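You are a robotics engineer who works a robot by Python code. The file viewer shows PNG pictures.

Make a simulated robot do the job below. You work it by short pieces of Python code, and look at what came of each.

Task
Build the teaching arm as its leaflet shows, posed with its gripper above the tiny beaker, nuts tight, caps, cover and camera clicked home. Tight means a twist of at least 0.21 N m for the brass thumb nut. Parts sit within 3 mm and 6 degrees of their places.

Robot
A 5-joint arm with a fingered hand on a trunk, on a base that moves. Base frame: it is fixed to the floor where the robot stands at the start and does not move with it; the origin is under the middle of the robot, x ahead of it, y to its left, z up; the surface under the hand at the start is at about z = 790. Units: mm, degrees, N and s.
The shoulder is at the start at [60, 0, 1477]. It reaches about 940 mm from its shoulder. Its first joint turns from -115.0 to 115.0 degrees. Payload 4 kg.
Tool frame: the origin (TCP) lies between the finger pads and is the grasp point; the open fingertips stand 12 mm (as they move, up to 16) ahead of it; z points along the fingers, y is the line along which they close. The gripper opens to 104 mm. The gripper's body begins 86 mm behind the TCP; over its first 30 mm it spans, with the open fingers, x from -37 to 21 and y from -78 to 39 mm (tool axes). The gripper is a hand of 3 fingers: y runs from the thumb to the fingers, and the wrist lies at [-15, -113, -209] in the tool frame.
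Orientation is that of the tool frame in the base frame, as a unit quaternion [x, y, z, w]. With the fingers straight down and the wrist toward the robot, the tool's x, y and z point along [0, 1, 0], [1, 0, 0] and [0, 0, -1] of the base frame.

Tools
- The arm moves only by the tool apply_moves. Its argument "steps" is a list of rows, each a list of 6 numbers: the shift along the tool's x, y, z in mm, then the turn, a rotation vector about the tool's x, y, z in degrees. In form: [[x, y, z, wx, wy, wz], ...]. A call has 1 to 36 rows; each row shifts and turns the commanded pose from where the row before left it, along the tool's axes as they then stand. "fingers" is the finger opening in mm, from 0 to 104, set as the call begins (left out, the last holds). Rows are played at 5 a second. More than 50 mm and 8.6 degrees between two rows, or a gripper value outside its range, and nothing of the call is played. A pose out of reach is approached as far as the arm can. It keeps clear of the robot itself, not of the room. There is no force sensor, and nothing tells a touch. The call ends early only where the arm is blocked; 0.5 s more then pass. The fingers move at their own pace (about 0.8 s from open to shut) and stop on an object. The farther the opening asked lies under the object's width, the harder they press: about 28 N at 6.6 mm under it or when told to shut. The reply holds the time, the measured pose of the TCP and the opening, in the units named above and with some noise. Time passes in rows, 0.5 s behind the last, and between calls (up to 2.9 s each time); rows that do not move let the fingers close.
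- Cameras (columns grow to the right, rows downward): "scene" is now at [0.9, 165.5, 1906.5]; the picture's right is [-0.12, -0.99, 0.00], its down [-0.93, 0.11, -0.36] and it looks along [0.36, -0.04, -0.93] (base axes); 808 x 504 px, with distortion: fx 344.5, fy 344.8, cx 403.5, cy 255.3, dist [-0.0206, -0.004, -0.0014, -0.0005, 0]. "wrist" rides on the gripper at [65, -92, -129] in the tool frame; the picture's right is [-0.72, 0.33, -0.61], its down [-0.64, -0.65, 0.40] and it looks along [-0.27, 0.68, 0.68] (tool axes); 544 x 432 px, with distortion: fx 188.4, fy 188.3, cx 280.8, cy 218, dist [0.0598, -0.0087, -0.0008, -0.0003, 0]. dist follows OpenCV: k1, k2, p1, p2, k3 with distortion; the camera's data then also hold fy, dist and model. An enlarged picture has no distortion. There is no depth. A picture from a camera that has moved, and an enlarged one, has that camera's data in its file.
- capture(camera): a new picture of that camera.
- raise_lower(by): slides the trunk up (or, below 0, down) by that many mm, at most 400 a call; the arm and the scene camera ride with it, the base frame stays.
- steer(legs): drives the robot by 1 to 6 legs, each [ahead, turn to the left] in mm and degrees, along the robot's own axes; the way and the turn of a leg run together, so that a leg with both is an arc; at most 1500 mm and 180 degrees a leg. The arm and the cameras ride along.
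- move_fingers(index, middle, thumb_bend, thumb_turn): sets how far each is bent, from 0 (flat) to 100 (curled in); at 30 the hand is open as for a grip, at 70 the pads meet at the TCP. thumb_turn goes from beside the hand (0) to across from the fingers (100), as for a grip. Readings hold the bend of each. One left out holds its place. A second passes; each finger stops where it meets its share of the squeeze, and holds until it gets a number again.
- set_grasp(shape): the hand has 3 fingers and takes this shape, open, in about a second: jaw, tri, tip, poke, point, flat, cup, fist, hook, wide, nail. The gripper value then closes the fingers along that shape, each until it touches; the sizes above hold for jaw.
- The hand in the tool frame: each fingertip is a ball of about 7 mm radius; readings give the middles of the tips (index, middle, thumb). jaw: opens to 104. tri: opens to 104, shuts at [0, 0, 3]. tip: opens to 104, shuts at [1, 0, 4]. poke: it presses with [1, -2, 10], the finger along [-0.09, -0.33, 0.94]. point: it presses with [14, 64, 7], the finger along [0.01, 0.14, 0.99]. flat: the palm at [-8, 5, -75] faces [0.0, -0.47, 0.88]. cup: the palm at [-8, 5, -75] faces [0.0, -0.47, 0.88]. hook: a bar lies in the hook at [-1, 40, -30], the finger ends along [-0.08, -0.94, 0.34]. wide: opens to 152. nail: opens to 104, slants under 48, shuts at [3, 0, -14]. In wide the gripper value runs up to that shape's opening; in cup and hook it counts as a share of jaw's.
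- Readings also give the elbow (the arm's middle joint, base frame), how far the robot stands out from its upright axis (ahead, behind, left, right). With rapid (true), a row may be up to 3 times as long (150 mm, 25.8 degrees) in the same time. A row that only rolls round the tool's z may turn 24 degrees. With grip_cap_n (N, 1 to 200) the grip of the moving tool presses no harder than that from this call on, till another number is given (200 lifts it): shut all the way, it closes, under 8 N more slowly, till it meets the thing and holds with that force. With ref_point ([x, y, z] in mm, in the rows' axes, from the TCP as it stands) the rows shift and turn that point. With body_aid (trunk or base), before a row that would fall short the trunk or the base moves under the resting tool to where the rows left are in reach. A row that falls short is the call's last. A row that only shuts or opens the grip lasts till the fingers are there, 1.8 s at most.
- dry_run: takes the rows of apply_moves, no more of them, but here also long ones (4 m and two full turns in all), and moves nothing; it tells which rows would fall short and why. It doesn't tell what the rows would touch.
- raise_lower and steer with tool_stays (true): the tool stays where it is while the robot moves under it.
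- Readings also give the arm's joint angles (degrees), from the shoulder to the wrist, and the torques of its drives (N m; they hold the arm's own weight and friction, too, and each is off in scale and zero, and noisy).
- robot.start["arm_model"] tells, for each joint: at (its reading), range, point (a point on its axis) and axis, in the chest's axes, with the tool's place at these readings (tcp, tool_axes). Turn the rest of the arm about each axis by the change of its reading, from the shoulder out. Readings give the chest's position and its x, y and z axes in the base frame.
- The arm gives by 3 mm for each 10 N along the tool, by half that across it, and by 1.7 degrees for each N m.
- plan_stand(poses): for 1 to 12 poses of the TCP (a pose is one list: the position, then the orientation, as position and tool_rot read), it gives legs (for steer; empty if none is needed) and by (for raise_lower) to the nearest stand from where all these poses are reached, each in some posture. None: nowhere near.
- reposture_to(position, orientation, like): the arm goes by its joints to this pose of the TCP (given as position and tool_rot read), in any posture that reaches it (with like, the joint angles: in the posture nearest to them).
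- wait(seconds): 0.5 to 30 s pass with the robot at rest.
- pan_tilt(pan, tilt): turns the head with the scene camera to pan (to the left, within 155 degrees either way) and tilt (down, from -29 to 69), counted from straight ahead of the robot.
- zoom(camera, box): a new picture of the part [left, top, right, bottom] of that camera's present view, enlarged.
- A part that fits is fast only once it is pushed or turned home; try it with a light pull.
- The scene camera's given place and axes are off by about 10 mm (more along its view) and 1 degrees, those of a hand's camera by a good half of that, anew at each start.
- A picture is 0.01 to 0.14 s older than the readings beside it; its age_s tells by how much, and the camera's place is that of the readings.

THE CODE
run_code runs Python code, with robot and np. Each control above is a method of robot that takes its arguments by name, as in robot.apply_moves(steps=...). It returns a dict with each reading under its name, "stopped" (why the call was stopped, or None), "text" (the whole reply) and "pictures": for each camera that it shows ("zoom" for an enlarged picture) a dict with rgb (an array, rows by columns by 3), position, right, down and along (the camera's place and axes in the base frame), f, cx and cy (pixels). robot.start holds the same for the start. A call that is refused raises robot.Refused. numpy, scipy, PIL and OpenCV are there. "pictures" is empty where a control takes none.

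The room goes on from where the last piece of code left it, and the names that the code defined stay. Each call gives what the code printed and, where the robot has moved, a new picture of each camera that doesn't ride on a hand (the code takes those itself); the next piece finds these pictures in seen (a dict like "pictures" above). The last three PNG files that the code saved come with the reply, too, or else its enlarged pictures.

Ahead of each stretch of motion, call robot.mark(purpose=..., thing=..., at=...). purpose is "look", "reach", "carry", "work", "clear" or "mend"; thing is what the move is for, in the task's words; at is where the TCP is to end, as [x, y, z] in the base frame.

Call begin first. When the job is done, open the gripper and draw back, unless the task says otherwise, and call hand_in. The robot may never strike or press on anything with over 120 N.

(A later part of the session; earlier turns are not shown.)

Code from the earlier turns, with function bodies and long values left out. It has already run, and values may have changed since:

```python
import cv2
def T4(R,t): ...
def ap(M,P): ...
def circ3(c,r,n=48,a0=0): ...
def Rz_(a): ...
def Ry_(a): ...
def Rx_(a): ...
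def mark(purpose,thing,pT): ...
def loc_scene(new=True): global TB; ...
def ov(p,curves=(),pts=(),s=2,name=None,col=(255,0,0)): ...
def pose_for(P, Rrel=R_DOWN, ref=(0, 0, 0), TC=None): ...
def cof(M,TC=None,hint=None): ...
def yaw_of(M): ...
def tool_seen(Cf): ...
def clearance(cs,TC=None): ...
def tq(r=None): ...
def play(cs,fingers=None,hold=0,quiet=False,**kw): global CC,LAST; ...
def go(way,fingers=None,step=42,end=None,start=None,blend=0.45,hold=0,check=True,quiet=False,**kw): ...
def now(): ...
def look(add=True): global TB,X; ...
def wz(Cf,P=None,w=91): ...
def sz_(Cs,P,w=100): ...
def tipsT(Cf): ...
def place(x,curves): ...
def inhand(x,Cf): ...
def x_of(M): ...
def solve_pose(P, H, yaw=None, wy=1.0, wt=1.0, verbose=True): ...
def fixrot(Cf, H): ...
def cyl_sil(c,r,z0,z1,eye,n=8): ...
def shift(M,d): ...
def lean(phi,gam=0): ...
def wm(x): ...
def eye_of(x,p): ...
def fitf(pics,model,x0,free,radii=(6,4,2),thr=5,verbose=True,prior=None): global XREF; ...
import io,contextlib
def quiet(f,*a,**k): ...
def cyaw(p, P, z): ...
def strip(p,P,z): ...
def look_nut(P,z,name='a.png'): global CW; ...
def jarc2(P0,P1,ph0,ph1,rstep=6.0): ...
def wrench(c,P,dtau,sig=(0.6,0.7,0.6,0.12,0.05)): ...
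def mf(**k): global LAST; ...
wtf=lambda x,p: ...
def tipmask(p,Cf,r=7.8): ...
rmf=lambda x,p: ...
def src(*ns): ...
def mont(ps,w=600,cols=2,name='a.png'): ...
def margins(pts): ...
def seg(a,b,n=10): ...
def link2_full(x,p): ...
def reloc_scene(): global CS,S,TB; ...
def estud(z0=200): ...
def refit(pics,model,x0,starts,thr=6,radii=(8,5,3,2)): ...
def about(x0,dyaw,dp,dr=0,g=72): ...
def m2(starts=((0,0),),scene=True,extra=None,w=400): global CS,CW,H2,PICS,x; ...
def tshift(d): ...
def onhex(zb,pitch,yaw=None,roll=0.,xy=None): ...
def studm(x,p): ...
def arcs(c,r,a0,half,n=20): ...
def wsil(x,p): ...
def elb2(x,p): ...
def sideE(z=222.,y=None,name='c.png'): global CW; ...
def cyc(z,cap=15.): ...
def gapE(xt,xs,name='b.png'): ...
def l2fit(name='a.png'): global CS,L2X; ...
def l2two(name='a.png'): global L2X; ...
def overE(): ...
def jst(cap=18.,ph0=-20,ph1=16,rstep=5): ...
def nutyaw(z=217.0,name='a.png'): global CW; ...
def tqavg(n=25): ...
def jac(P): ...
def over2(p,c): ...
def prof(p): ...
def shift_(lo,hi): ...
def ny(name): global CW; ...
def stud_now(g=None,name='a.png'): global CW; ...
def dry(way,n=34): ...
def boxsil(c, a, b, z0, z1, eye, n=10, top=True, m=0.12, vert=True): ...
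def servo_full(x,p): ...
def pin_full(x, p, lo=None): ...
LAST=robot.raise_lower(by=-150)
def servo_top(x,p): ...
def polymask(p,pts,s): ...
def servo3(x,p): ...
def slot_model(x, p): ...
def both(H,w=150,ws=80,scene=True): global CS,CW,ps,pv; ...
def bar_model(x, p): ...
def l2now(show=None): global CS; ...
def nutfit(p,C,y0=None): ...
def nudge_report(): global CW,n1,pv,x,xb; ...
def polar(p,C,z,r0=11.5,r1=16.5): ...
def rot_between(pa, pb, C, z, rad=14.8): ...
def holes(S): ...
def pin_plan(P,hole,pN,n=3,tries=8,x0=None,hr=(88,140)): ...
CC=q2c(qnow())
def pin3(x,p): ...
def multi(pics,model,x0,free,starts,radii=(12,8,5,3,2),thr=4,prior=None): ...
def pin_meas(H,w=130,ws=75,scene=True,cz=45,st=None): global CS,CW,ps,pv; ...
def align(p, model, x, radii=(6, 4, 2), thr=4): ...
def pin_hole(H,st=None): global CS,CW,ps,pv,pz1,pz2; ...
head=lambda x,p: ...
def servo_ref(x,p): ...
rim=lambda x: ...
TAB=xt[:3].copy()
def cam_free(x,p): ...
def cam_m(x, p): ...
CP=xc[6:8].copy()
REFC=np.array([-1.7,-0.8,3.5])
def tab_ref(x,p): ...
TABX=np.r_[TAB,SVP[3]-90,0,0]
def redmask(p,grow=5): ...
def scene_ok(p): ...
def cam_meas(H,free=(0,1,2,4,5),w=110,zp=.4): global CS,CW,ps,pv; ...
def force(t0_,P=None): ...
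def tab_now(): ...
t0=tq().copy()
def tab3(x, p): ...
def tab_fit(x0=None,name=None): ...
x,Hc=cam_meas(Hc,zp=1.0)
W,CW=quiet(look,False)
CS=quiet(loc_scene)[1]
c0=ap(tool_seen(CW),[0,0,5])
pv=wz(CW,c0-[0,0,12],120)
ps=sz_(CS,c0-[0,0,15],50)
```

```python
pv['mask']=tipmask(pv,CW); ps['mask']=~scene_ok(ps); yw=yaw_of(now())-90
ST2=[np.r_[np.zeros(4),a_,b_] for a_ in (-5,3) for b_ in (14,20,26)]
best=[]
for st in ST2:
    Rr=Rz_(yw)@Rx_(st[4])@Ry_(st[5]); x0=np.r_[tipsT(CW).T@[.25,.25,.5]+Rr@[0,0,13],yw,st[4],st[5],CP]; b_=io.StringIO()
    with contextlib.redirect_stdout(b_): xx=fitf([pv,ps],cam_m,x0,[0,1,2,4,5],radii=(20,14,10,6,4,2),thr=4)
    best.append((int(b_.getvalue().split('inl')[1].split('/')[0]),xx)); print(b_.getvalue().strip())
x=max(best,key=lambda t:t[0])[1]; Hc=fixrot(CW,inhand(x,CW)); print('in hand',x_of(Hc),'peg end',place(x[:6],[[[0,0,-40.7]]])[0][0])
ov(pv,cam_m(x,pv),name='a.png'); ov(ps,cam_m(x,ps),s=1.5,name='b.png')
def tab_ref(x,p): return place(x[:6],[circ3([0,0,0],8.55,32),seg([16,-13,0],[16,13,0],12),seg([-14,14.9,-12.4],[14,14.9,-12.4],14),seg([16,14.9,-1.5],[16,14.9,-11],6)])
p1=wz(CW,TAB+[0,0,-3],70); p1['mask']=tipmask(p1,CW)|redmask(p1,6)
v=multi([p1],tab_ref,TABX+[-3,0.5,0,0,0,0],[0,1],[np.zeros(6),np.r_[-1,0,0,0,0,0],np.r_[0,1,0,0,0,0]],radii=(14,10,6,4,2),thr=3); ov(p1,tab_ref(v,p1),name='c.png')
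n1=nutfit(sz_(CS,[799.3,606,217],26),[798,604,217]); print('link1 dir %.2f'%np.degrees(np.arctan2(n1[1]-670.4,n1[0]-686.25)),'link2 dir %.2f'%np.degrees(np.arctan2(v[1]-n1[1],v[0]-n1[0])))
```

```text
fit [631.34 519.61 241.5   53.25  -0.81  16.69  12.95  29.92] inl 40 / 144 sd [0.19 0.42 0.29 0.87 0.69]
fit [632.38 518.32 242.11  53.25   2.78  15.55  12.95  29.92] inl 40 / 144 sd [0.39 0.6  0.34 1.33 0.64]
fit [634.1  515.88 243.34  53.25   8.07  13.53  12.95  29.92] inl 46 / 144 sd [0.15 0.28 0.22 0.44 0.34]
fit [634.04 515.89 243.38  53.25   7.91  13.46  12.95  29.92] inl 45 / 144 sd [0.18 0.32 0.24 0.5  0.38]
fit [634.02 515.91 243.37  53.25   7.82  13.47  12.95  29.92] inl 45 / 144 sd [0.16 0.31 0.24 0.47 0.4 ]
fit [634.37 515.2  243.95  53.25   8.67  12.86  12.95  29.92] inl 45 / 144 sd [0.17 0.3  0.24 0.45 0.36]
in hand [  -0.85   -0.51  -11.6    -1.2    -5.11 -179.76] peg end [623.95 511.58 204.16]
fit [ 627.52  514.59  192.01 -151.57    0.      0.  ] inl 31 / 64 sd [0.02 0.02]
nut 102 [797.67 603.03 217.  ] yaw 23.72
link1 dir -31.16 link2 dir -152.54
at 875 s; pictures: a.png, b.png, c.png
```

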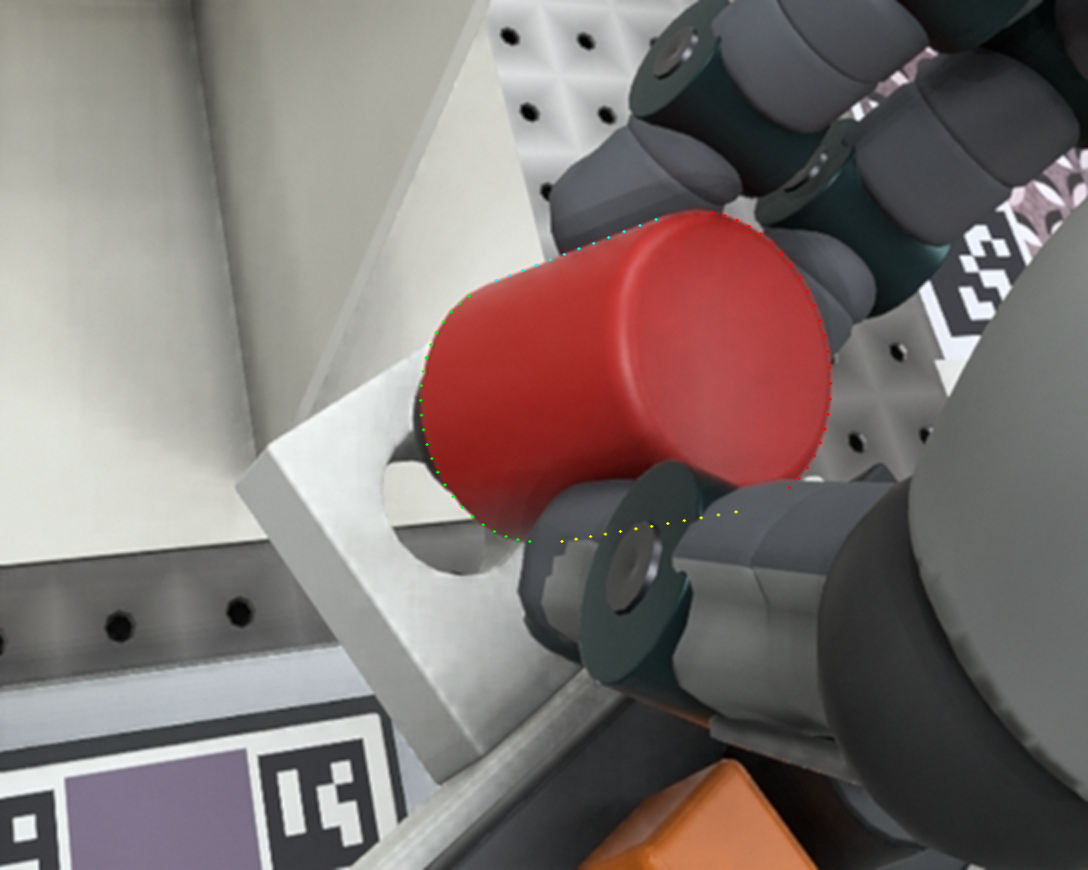

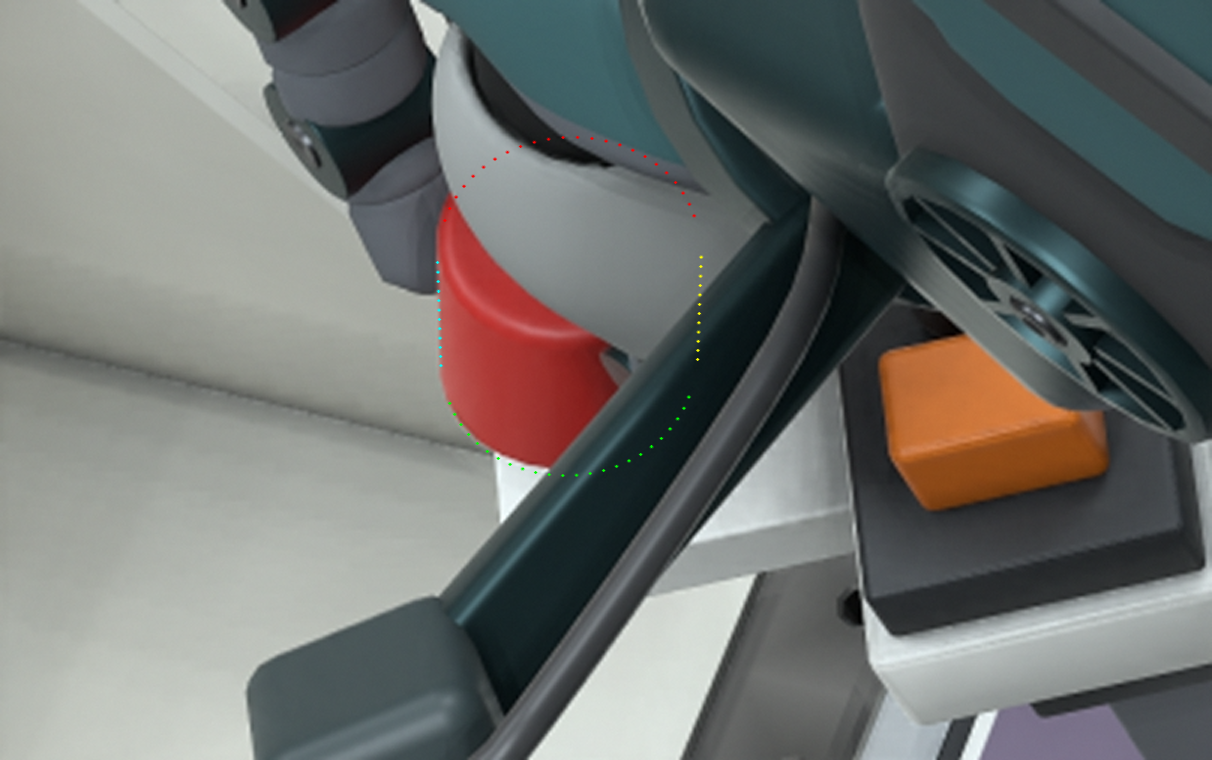

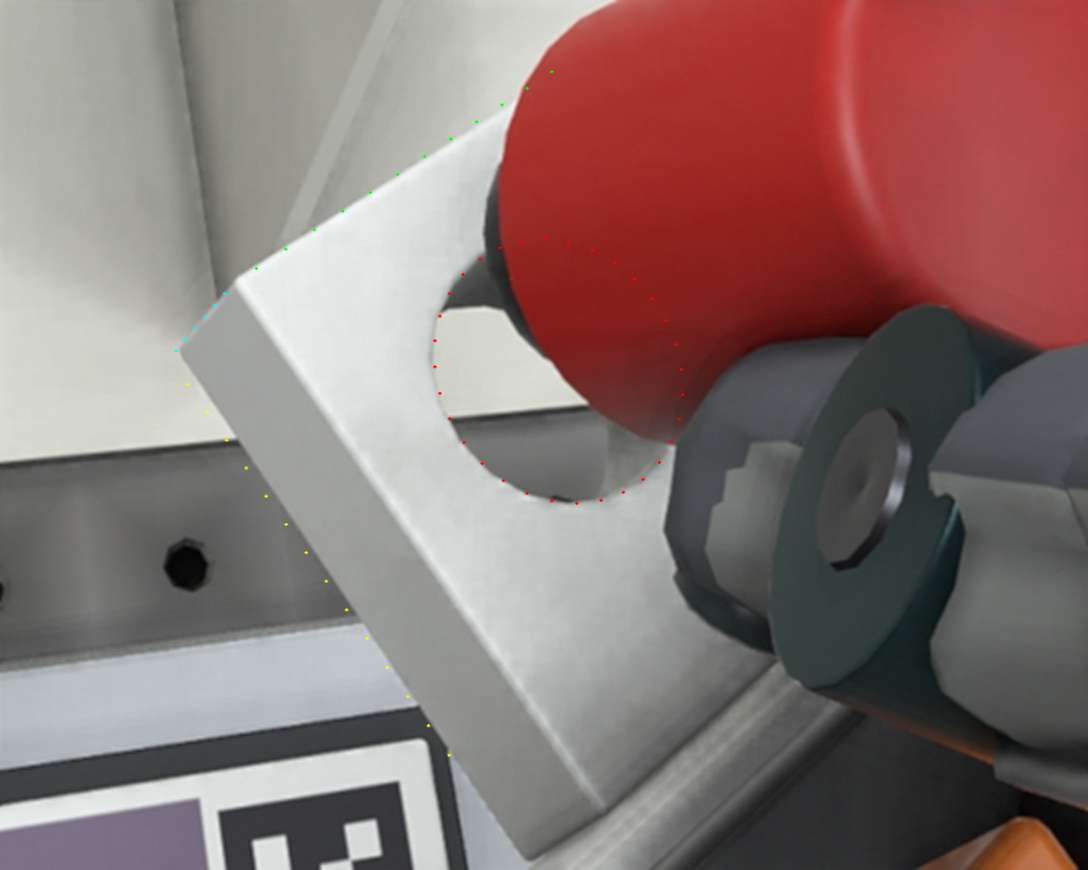

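```python
TABX=v.copy(); TABX[3]=-152.6; TAB=TABX[:3].copy()
Ht=Hc@T4(np.eye(3),[0,0,-40.7]); M=solve_pose(TAB+[0,0,6.0],Ht); print(yaw_of(M),clearance([cof(M)]))
mark('mend','red camera',M[:3,3])
go([M],step=8,quiet=True,hold=1,check=False,grip_cap_n=12.0); print(LAST['fingertips'],LAST['finger_gap'],tq()); t0=tq().copy()
def cam_meas(H,zp=1.0,st=((0,0),(3,0),(-3,0),(0,3),(0,-3)),hole=True):
    global CW,CS,pv,ps,TABX,TAB
    W,CW=quiet(look,False); x0=np.r_[x_of(now()@H),CP]; CS=quiet(loc_scene)[1]
    pv=wz(CW,x0[:3]-[0,0,26],90); pv['mask']=tipmask(pv,CW); ps=sz_(CS,x0[:3]-[0,0,24],36); ps['mask']=~scene_ok(ps)
    x=multi([pv,ps],cam_m,x0,[0,1,2,4,5],[np.array([0,0,0,0,a_,b_]) for a_,b_ in st],radii=(12,8,6,4,3,2),prior=[2,2,zp,1,4,4,1,1])
    p1=dict(pv); p1['mask']=pv['mask']|redmask(pv,6); v=quiet(multi,[p1],tab_ref,TABX,[0,1],[np.zeros(6)],radii=(8,6,4,2),thr=3); print('tab moved',v[:2]-TABX[:2])
    if hole: TABX=v; TAB=v[:3].copy()
    ov(pv,cam_m(x,pv)+tab_ref(v,pv),name='a.png'); ov(ps,cam_m(x,ps)+tab_ref(v,ps),s=1.5,name='b.png')
    H=fixrot(CW,inhand(x,CW)); print('peg end rel. hole',place(x[:6],[[[0,0,-40.7]]])[0][0]-TAB,'in hand',H[:3,3]); return x,H
x,Hc=cam_meas(Hc,zp=2)
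```

```text
part [627.52 514.59 198.01  72.39   0.    -0.  ] hand tilt [-0.35  5.11]
161.1589731528702 {'leaflet': (52, 'palm'), 'link2': (73, 'palm'), 'servo': (51, 'palm')}
[[7.2, 16.7, 4.7], [-10.9, 14.0, 4.6], [-4.1, -15.9, 1.8]] 15.3 [ -0.41 -12.25  -3.33  -0.71   0.06]
fit [626.43 515.75 235.83  72.38  -3.38   1.58  12.95  29.92] inl 49 / 144 sd [0.28 0.46 0.37 0.66 0.59]
fit [ 627.15  515.14  192.01 -152.6     0.      0.  ] inl 29 / 64 sd [0.03 0.03]
tab moved [-0.37  0.54]
peg end rel. hole [ 1.22 -1.18  3.21] in hand [-1.44  1.38 -9.35]
at 876 s; pictures: scene, a.png, b.png
```

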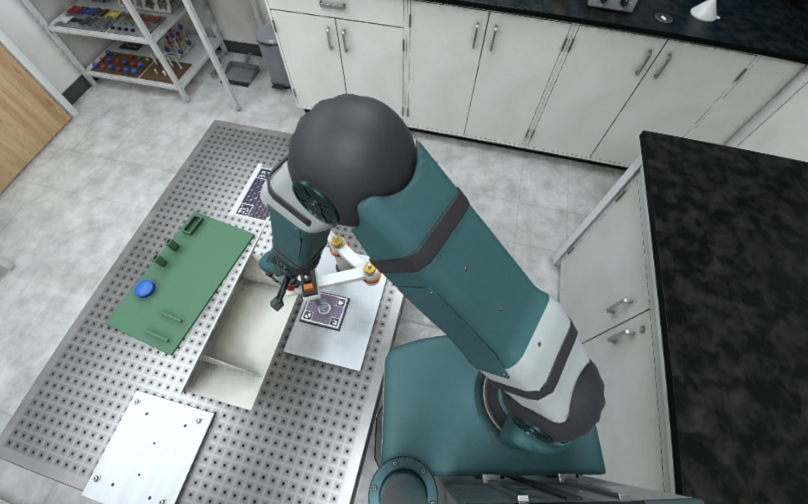

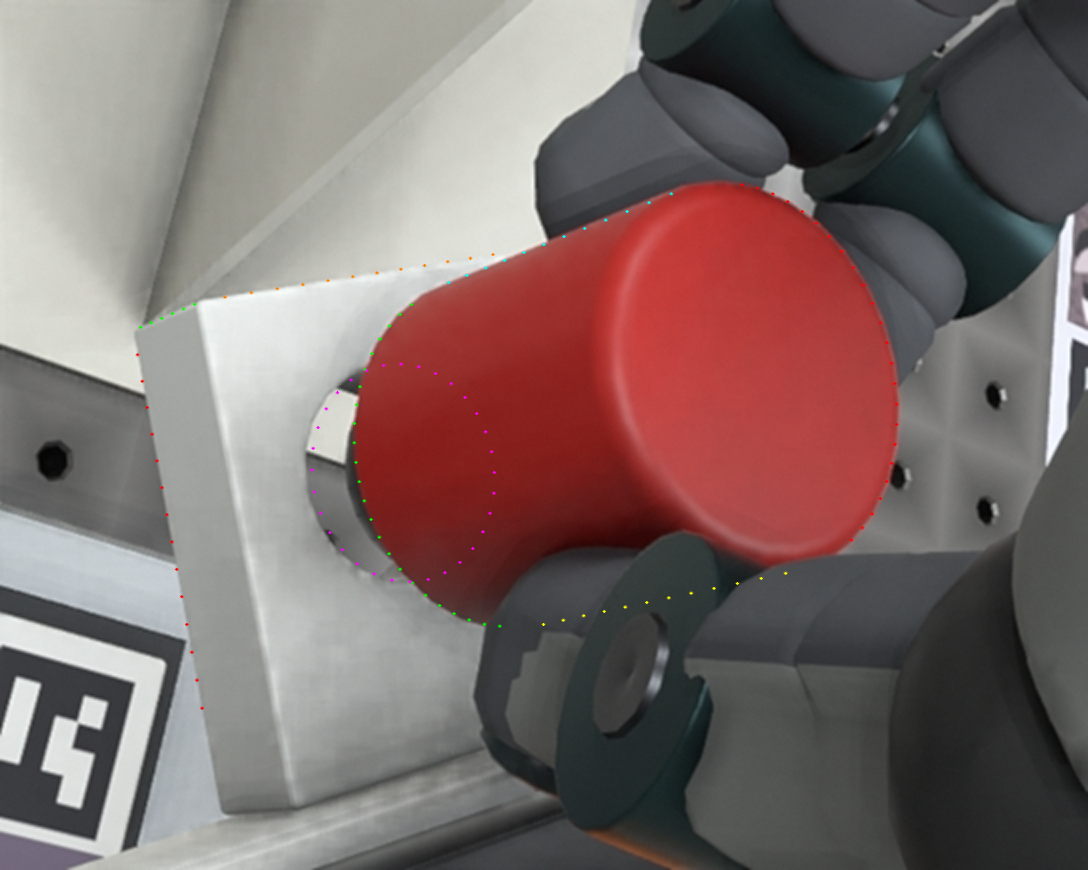

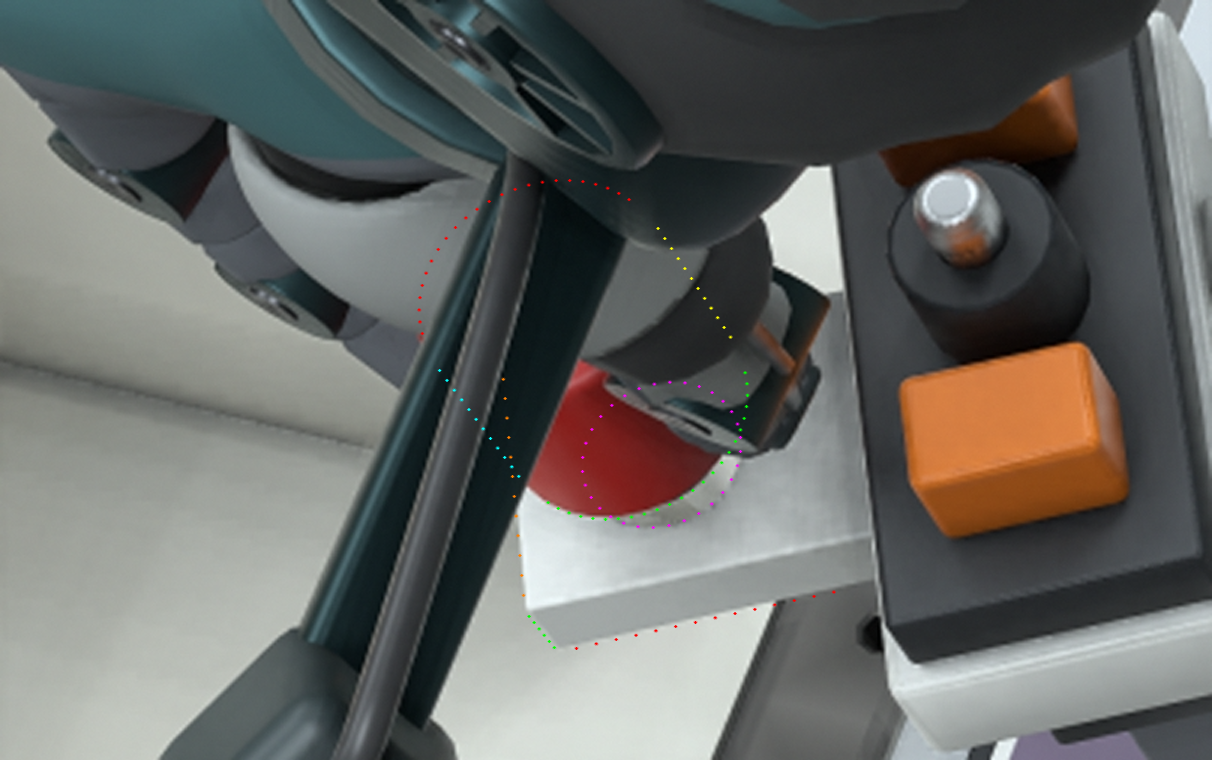

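```python
def tab_ref(x,p): return place(x[:6],[circ3([0,0,0],8.55,48),seg([16,-13,0],[16,13,0],12)])
def notred_dark(p): return cv2.dilate((cv2.GaussianBlur(p['rgb'],(0,0),1.5).max(2)<70).astype(np.uint8),np.ones((9,9),np.uint8))>0
def hole_fit(x0=None):
    p1=dict(pv); p1['mask']=pv['mask']|redmask(pv,9); p2=dict(ps); p2['mask']=redmask(ps,7)|notred_dark(ps)
    return multi([p1,p2],tab_ref,TABX if x0 is None else x0,[0,1,2],[np.zeros(6)],radii=(8,6,4,2),thr=3,prior=[3,3,.3,1,1,1])
def cam_peg(x,p):
    r,h,rp,lp=x[6:10]; eye=eye_of(x,p); a0=np.arctan2(eye[1],eye[0]); far=a0+np.pi+np.linspace(-1.5,1.5,40); near=a0+np.linspace(-1.4,1.4,40)
    cv=[np.c_[(r-.25)*np.cos(far),(r-.25)*np.sin(far),np.full(40,-.25)],np.c_[(r-.25)*np.cos(near),(r-.25)*np.sin(near),np.full(40,-h+.25)]]+cyl_sil([0,0],r,-h*0.93,-h*0.07,eye,20)
    if p['rgb'].shape[1]<600: near=a0+np.linspace(-.55,.55,12); cv.append(np.c_[rp*np.cos(near),rp*np.sin(near),np.full(12,-h-lp)])
    return place(x[:6],cv)
v=hole_fit(); out=[]
for zz in (-1.5,0,1.5,3):
    ray=x[:3]-np.array(pv['position']); ray/=-ray[2]; x0=np.r_[x[:3]-ray*zz,x[3:8],7.9,10.7]
    xx=quiet(multi,[pv,ps],cam_peg,x0,[0,1,2,4,5,9],[np.array([0,0,0,0,a_,b_]) for a_,b_ in ((0,0),(2,-1),(-2,1))],radii=(6,4,3,2),prior=[3,3,3,1,6,6,1,1,1,1.5]); out.append(xx)
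    print('  peg end',place(xx[:6],[[[0,0,-29.92-xx[9]]]])[0][0]-v[:3])
xx=out[2]; ov(pv,cam_peg(xx,pv)+tab_ref(v,pv),name='a.png'); ov(ps,cam_peg(xx,ps)+tab_ref(v,ps),s=1.5,name='b.png')
```

```text
fit [ 626.85  515.35  190.59 -152.6     0.      0.  ] inl 43 / 120 sd [0.06 0.07 0.14]
fit [626.26 516.05 235.6   72.38  -3.74   1.96  12.95  29.92   7.9    7.98] inl 89 / 252 sd [0.23 0.41 0.33 0.55 0.53 0.21]
  peg end [ 1.37 -1.28  7.22]
fit [626.36 515.93 235.74  72.38  -3.56   1.85  12.95  29.92   7.9    8.01] inl 89 / 252 sd [0.22 0.38 0.3  0.53 0.51 0.21]
  peg end [ 1.38 -1.3   7.31]
fit [626.18 516.33 235.4   72.38  -3.86   2.41  12.95  29.92   7.9   13.16] inl 88 / 252 sd [0.22 0.4  0.32 0.54 0.52 0.33]
  peg end [ 1.55 -1.63  1.87]
fit [626.19 516.31 235.37  72.38  -3.8    2.32  12.95  29.92   7.9   13.23] inl 87 / 252 sd [0.22 0.39 0.31 0.53 0.52 0.31]
  peg end [ 1.53 -1.57  1.77]
at 876 s; pictures: a.png, b.png
```

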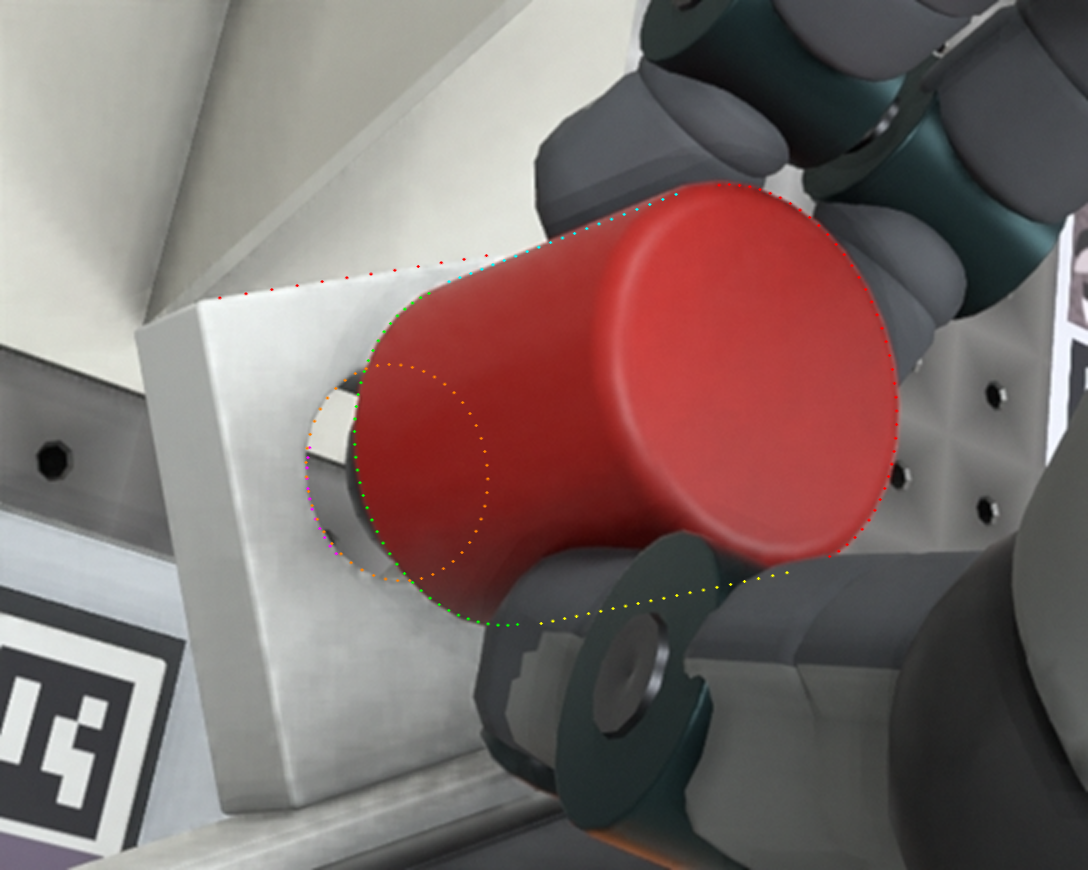

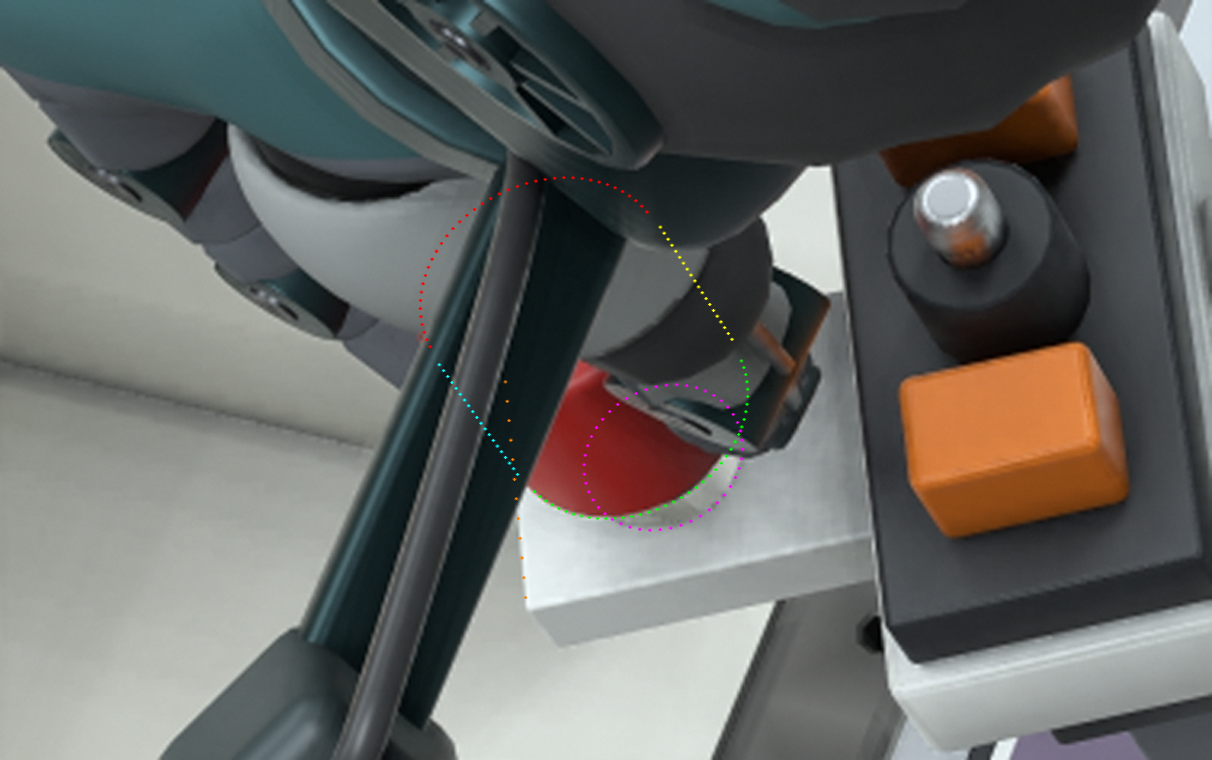

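```python
CPP=np.array([12.95,29.92,7.9,8.0]); x=out[1].copy(); TABX=v.copy(); TAB=v[:3].copy(); Hc=fixrot(CW,inhand(x,CW))
def cam_meas2(H,peg=True):
    global CW,CS,pv,ps,TABX,TAB
    W,CW=quiet(look,False); x0=np.r_[x_of(now()@H),CPP]; CS=quiet(loc_scene)[1]
    pv=wz(CW,x0[:3]-[0,0,26],90); pv['mask']=tipmask(pv,CW); ps=sz_(CS,x0[:3]-[0,0,24],36); ps['mask']=~scene_ok(ps)
    m=cam_peg if peg else (lambda x,p: cam_peg(x,p)[:4])
    x=multi([pv,ps],m,x0,[0,1,2,4,5],[np.array([0,0,0,0,a_,b_]) for a_,b_ in ((0,0),(2,-1),(-2,1))],radii=(8,6,4,3,2),prior=[2,2,.6,1,4,4,1,1,1,1])
    v=hole_fit() if peg else TABX
    ov(pv,cam_peg(x,pv)+tab_ref(v,pv),name='a.png'); ov(ps,cam_peg(x,ps)+tab_ref(v,ps),s=1.5,name='b.png')
    H=fixrot(CW,inhand(x,CW)); print('peg end rel. hole',place(x[:6],[[[0,0,-37.9]]])[0][0]-v[:3],'in hand',H[:3,3]); return x,H,v
M=solve_pose(TAB+[0,0,2.0],Hc@T4(np.eye(3),[0,0,-37.9])); print(yaw_of(M))
go([M],step=5,quiet=True,hold=1,check=False); print(LAST['fingertips'],LAST['finger_gap'],tq()); t0=tq().copy()
x,Hc,v=cam_meas2(Hc)
```

```text
part [626.85 515.35 192.59  75.03  -0.    -0.  ] hand tilt [-2.13  1.5 ]
163.75799940337183
[[7.2, 16.7, 4.7], [-11.9, 15.1, 3.5], [-6.0, -16.5, 2.0]] 15.2 [ -0.7  -11.54  -3.49  -0.62   0.14]
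fit [626.76 516.19 230.97  75.03  -0.39  -0.81  12.95  29.92   7.9    8.  ] inl 88 / 252 sd [0.08 0.11 0.11 0.16 0.14]
fit [ 626.46  515.47  190.42 -152.6     0.      0.  ] inl 37 / 120 sd [0.09 0.11 0.2 ]
peg end rel. hole [0.69 1.17 2.65] in hand [-2.16  1.51 -9.38]
at 877 s; pictures: scene, a.png, b.png
```

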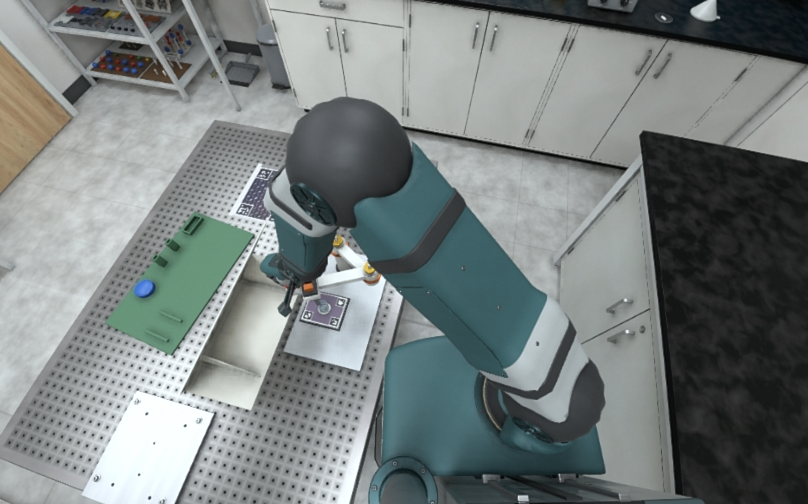

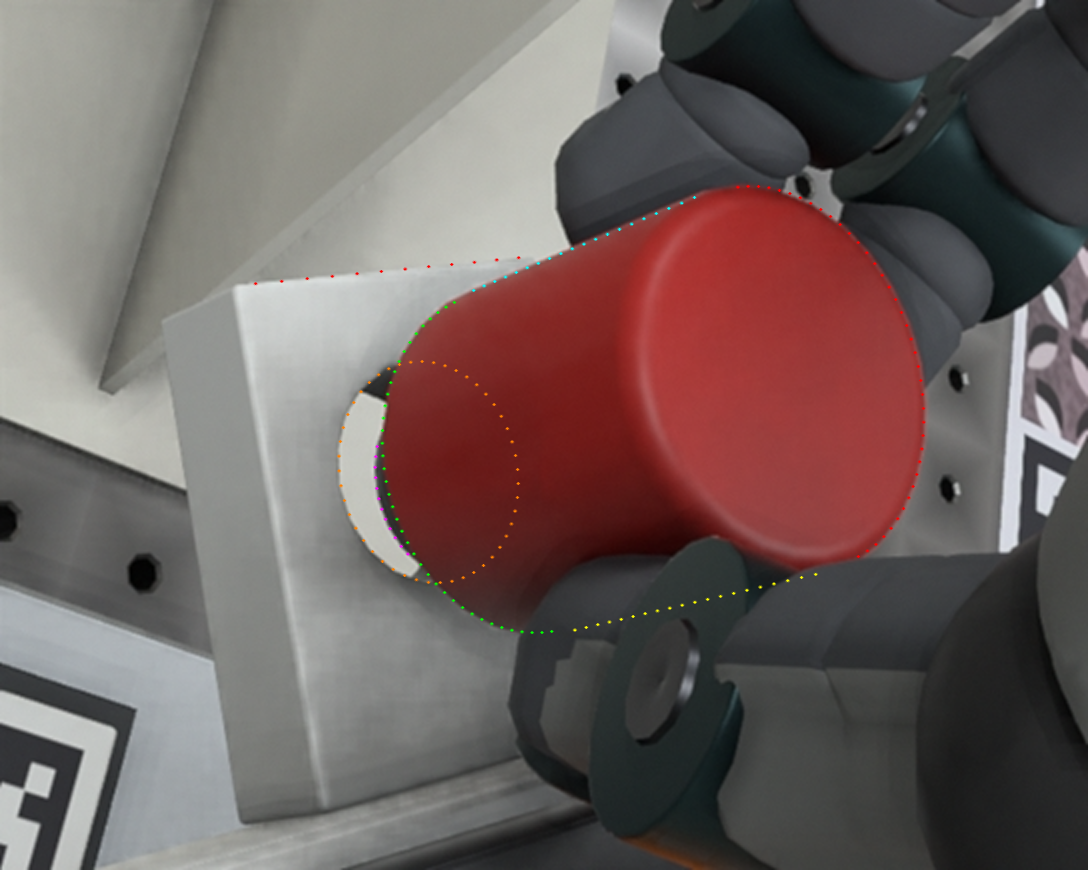

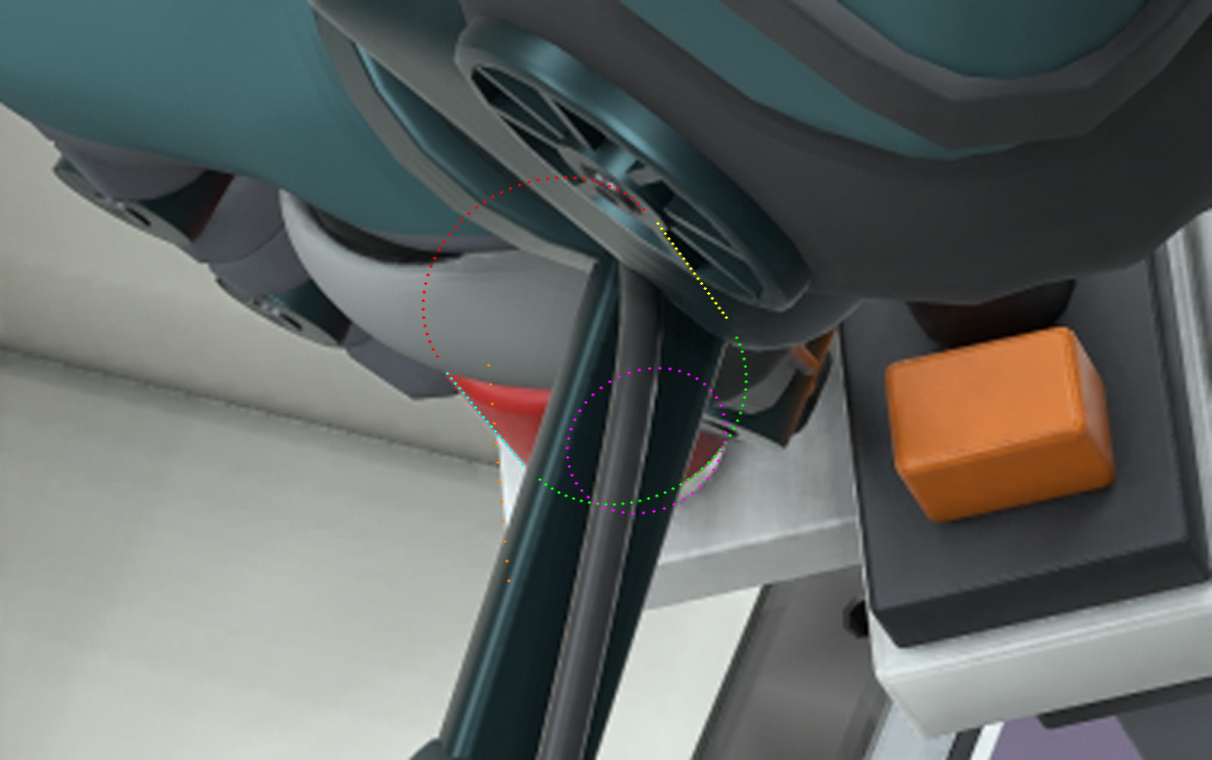

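```python
e=v[:3]+[0,0,0.9]-place(x[:6],[[[0,0,-37.9]]])[0][0]
play([CC,cof(tshift(e*[1,1,.5])),cof(tshift(e))],quiet=True,hold=1); print(LAST['fingertips'],LAST['finger_gap'],tq()-t0)
x,Hc,v=cam_meas2(Hc)
```

```text
[[6.1, 15.3, 3.9], [-11.8, 14.5, 2.7], [-5.4, -13.8, 1.9]] 15.2 [ 1.08  0.    0.3   0.08 -0.11]
fit [626.35 513.67 229.01  75.18  -0.92  -1.41  12.95  29.92   7.9    8.  ] inl 79 / 252 sd [0.08 0.11 0.1  0.18 0.15]
fit [ 627.02  514.97  190.57 -152.6     0.      0.  ] inl 14 / 120 sd [0.1  0.17 0.15]
peg end rel. hole [ 0.16 -0.55  0.56] in hand [-2.04  1.08 -9.81]
at 878 s; pictures: scene, a.png, b.png
```

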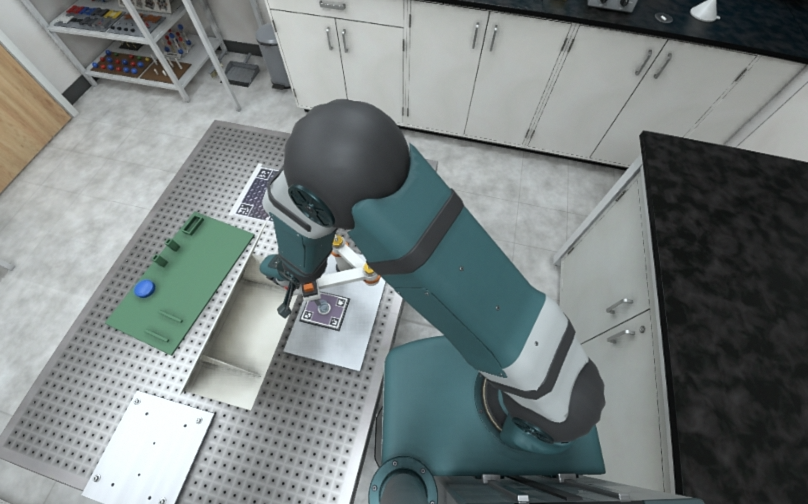

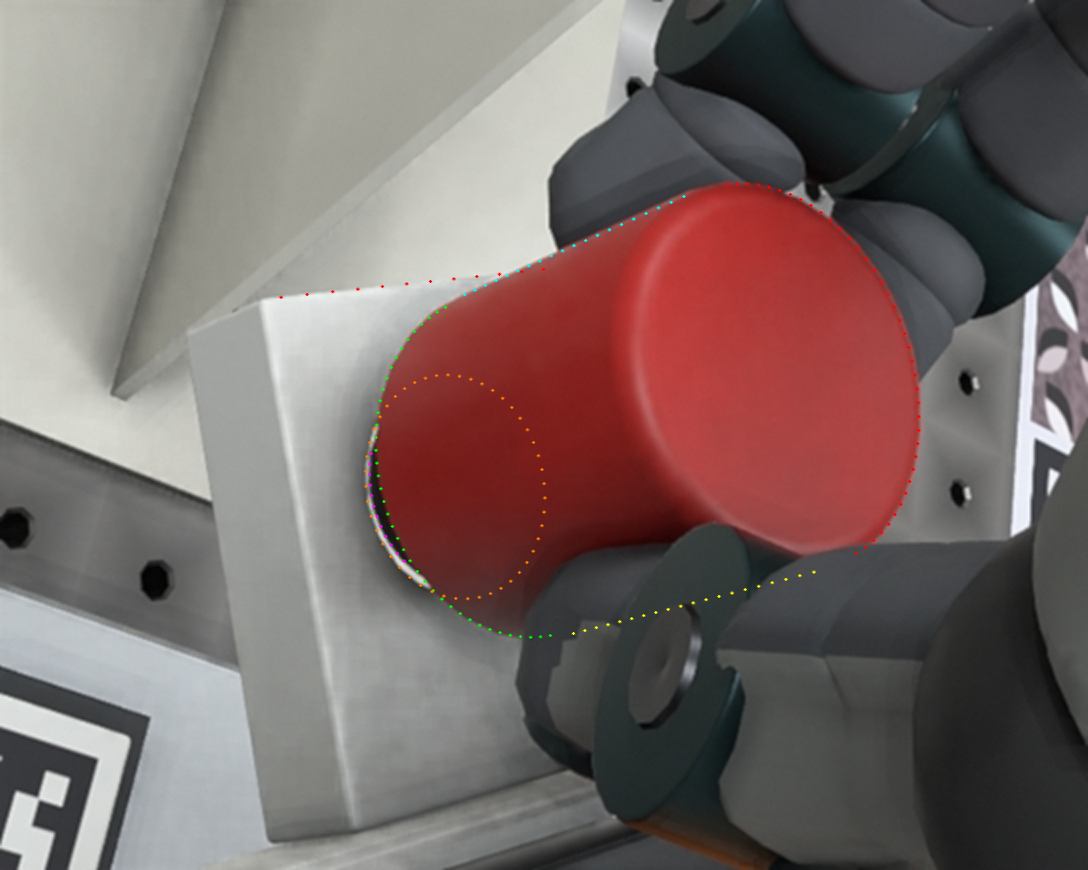

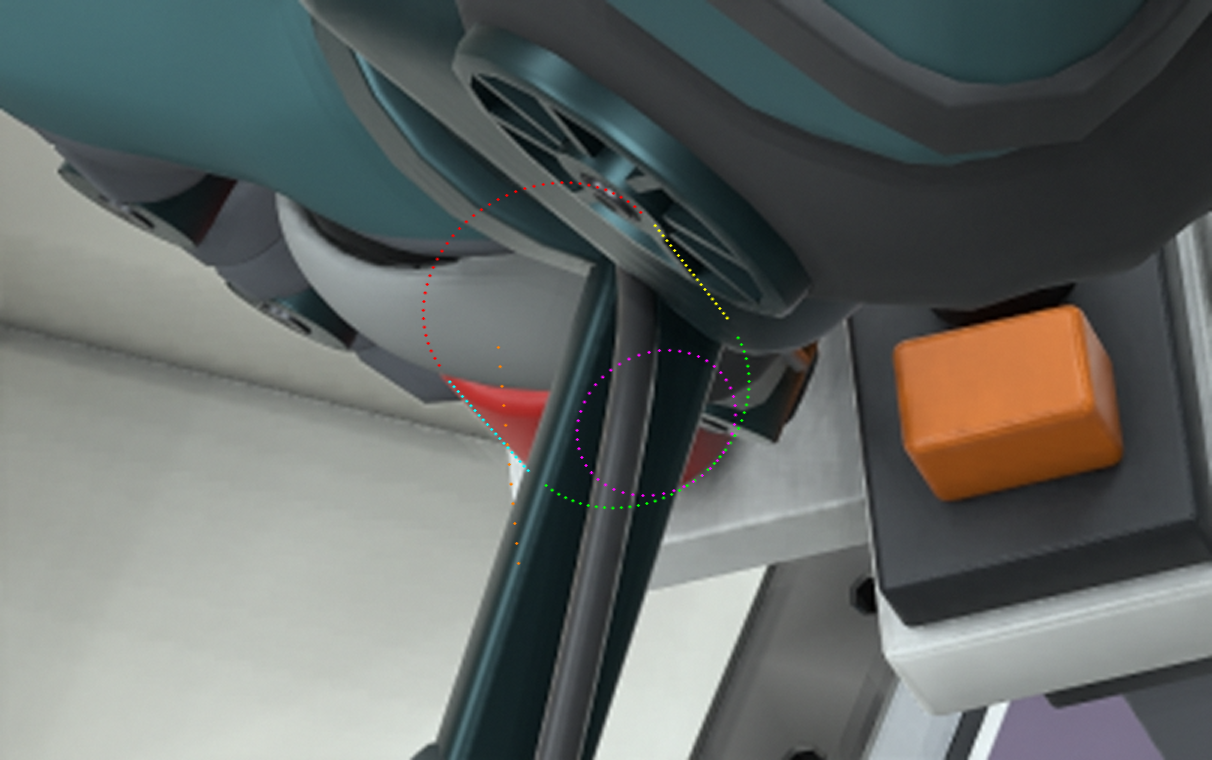

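```python
play([CC]+[cof(tshift([-0.15,0.45,z_])) for z_ in (0,-1.2,-2.8,-4.5)],quiet=True); print(LAST['fingertips'],LAST['finger_gap'],'Fz',((tq()-t0)/jac(now()[:3,3])[:,2])[1:4])
x,Hc,v=cam_meas2(Hc,peg=False); print(tipsT(CW))
```

```text
[[6.1, 15.3, 3.9], [-11.1, 13.5, 2.2], [-7.5, -13.3, 1.9]] 15.2 Fz [-0.13 -0.47 -0.28]
fit [625.34 515.07 225.36  75.15  -3.46   0.25  12.95  29.92   7.9    8.  ] inl 69 / 240 sd [0.19 0.27 0.19 0.48 0.38]
peg end rel. hole [ 0.65 -1.03 -3.06] in hand [-2.75  1.73 -9.97]
[[610.41 510.76 210.61]
 [616.83 526.72 213.05]
 [641.53 515.77 214.26]]
at 879 s; pictures: scene, a.png, b.png
```

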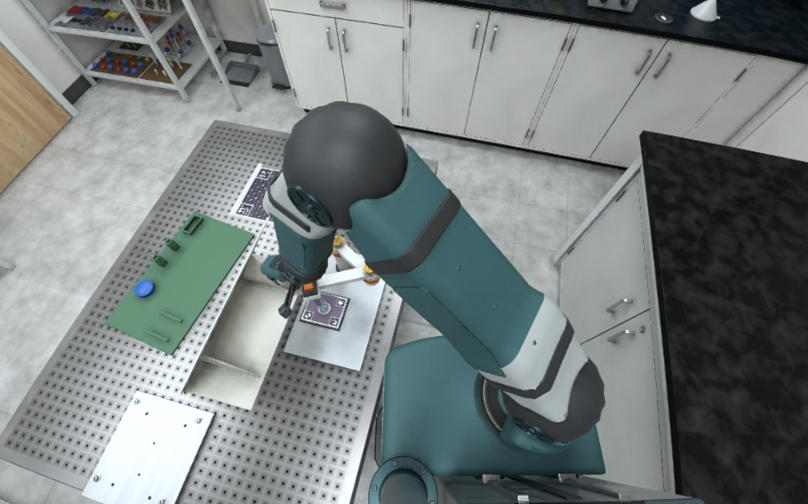

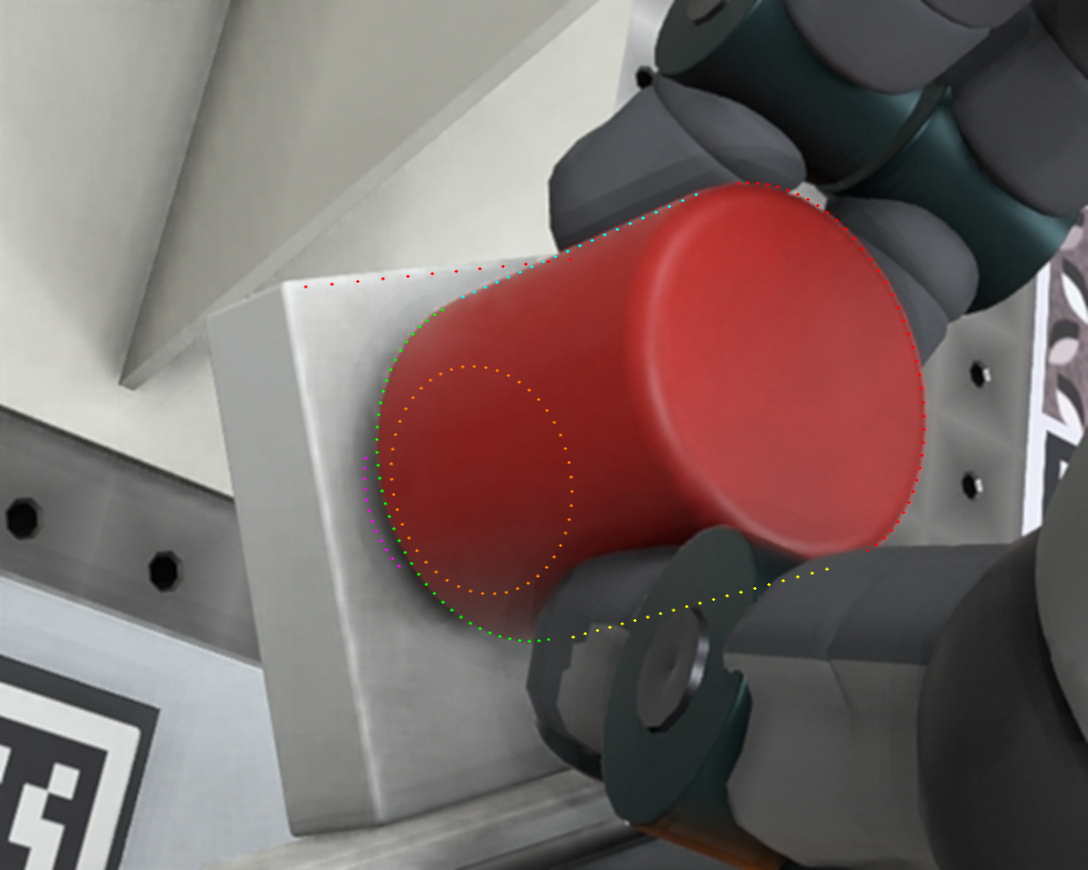

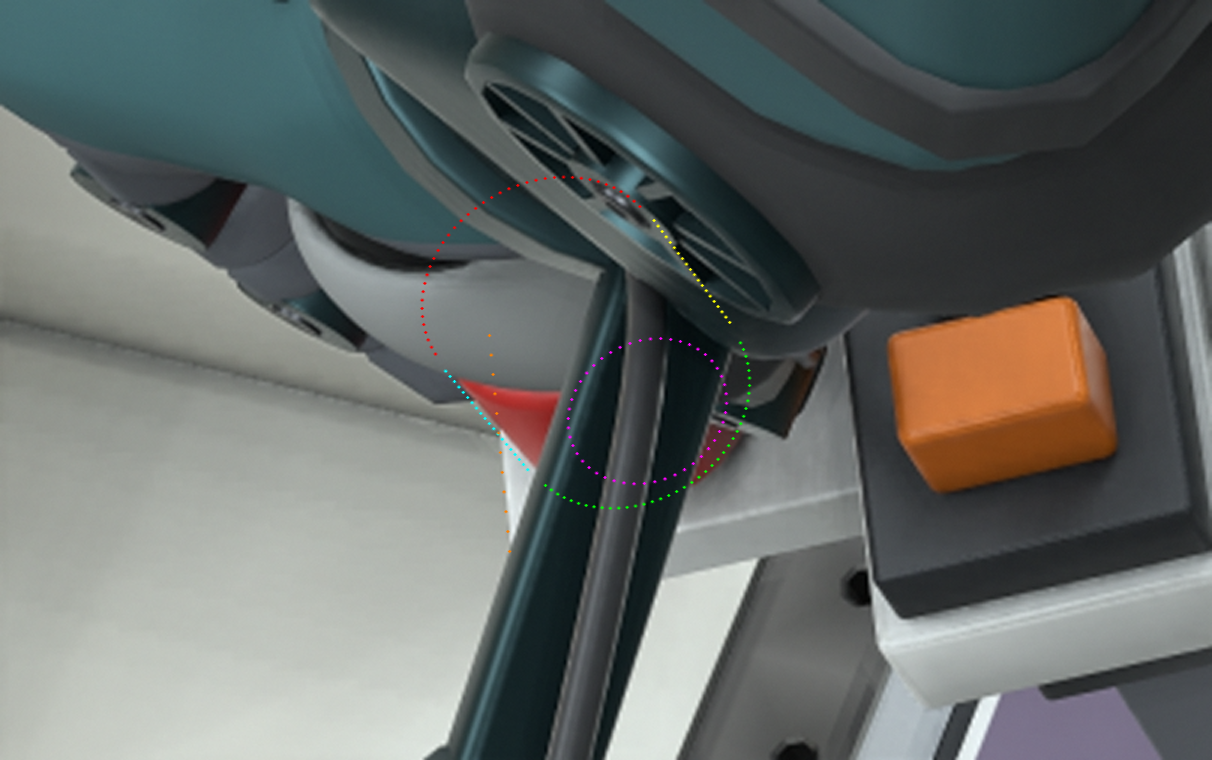

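```python
TAB=np.array([626.75,515.3,190.6]); TABX[:3]=TAB
play([CC]+[cof(tshift([0.1,0.2,z_])) for z_ in (-1.8,-3.4)],quiet=True); print('Fz',((tq()-t0)/jac(now()[:3,3])[:,2])[1:4])
Gc=TAB+[0,0,29.9-9.5]; Mg=pose_for(Gc,lean(12,-0.9),REFC); fw=now()[:3,1]
c1=cof(tshift(fw*2.0+[0,0,0.5])); c2=cof(shift(Mg,fw*1.0+[0,0,1.5])); c3=cof(Mg)
play([CC,c1,c1+(c2-c1)/3+[0,0,1,0,0],c1+(c2-c1)*2/3+[0,0,1.5,0,0],c2,c3],fingers=33)
W,CW=quiet(look,False); CS=quiet(loc_scene)[1]; x0=np.r_[TAB+[0,0,29.9],0,0,0,CPP]
pv=wz(CW,x0[:3]-[0,0,20],90); pv['mask']=tipmask(pv,CW); ps=sz_(CS,x0[:3]-[0,0,24],36); ps['mask']=~scene_ok(ps)
camb=lambda x,p: cam_peg(x,p)[:4]
x=multi([pv,ps],camb,x0,[0,1,2,4,5],[np.zeros(6)],radii=(8,6,4,3,2),prior=[2,2,1,1,2,2,1,1,1,1]); ov(pv,camb(x,pv)+tab_ref(TABX,pv),name='a.png'); ov(ps,camb(x,ps),s=1.5,name='b.png')
print('ref - aim',ap(tool_seen(CW),REFC)-Gc,tipsT(CW))
```

```text
Fz [ 1.1  -1.19  1.67]
t 881.5 rows 5 gap 33.6 dq [-0.04 -0.29  0.98 -0.49 -0.18] tq [  0.04 -11.57  -2.64  -0.82   0.04] tips [[4.7, 24.0, 4.2], [-10.9, 23.4, 3.9], [-0.1, -23.8, 2.7]]
fit [626.77 515.41 221.98   0.    -0.2   -0.11  12.95  29.92   7.9    8.  ] inl 97 / 240 sd [0.06 0.08 0.08 0.18 0.17]
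ref - aim [ 1.32  0.86 -0.23] [[604.2  525.41 211.71]
 [613.6  537.54 208.81]
 [645.94 501.6  211.57]]
at 882 s; pictures: scene, a.png, b.png
```

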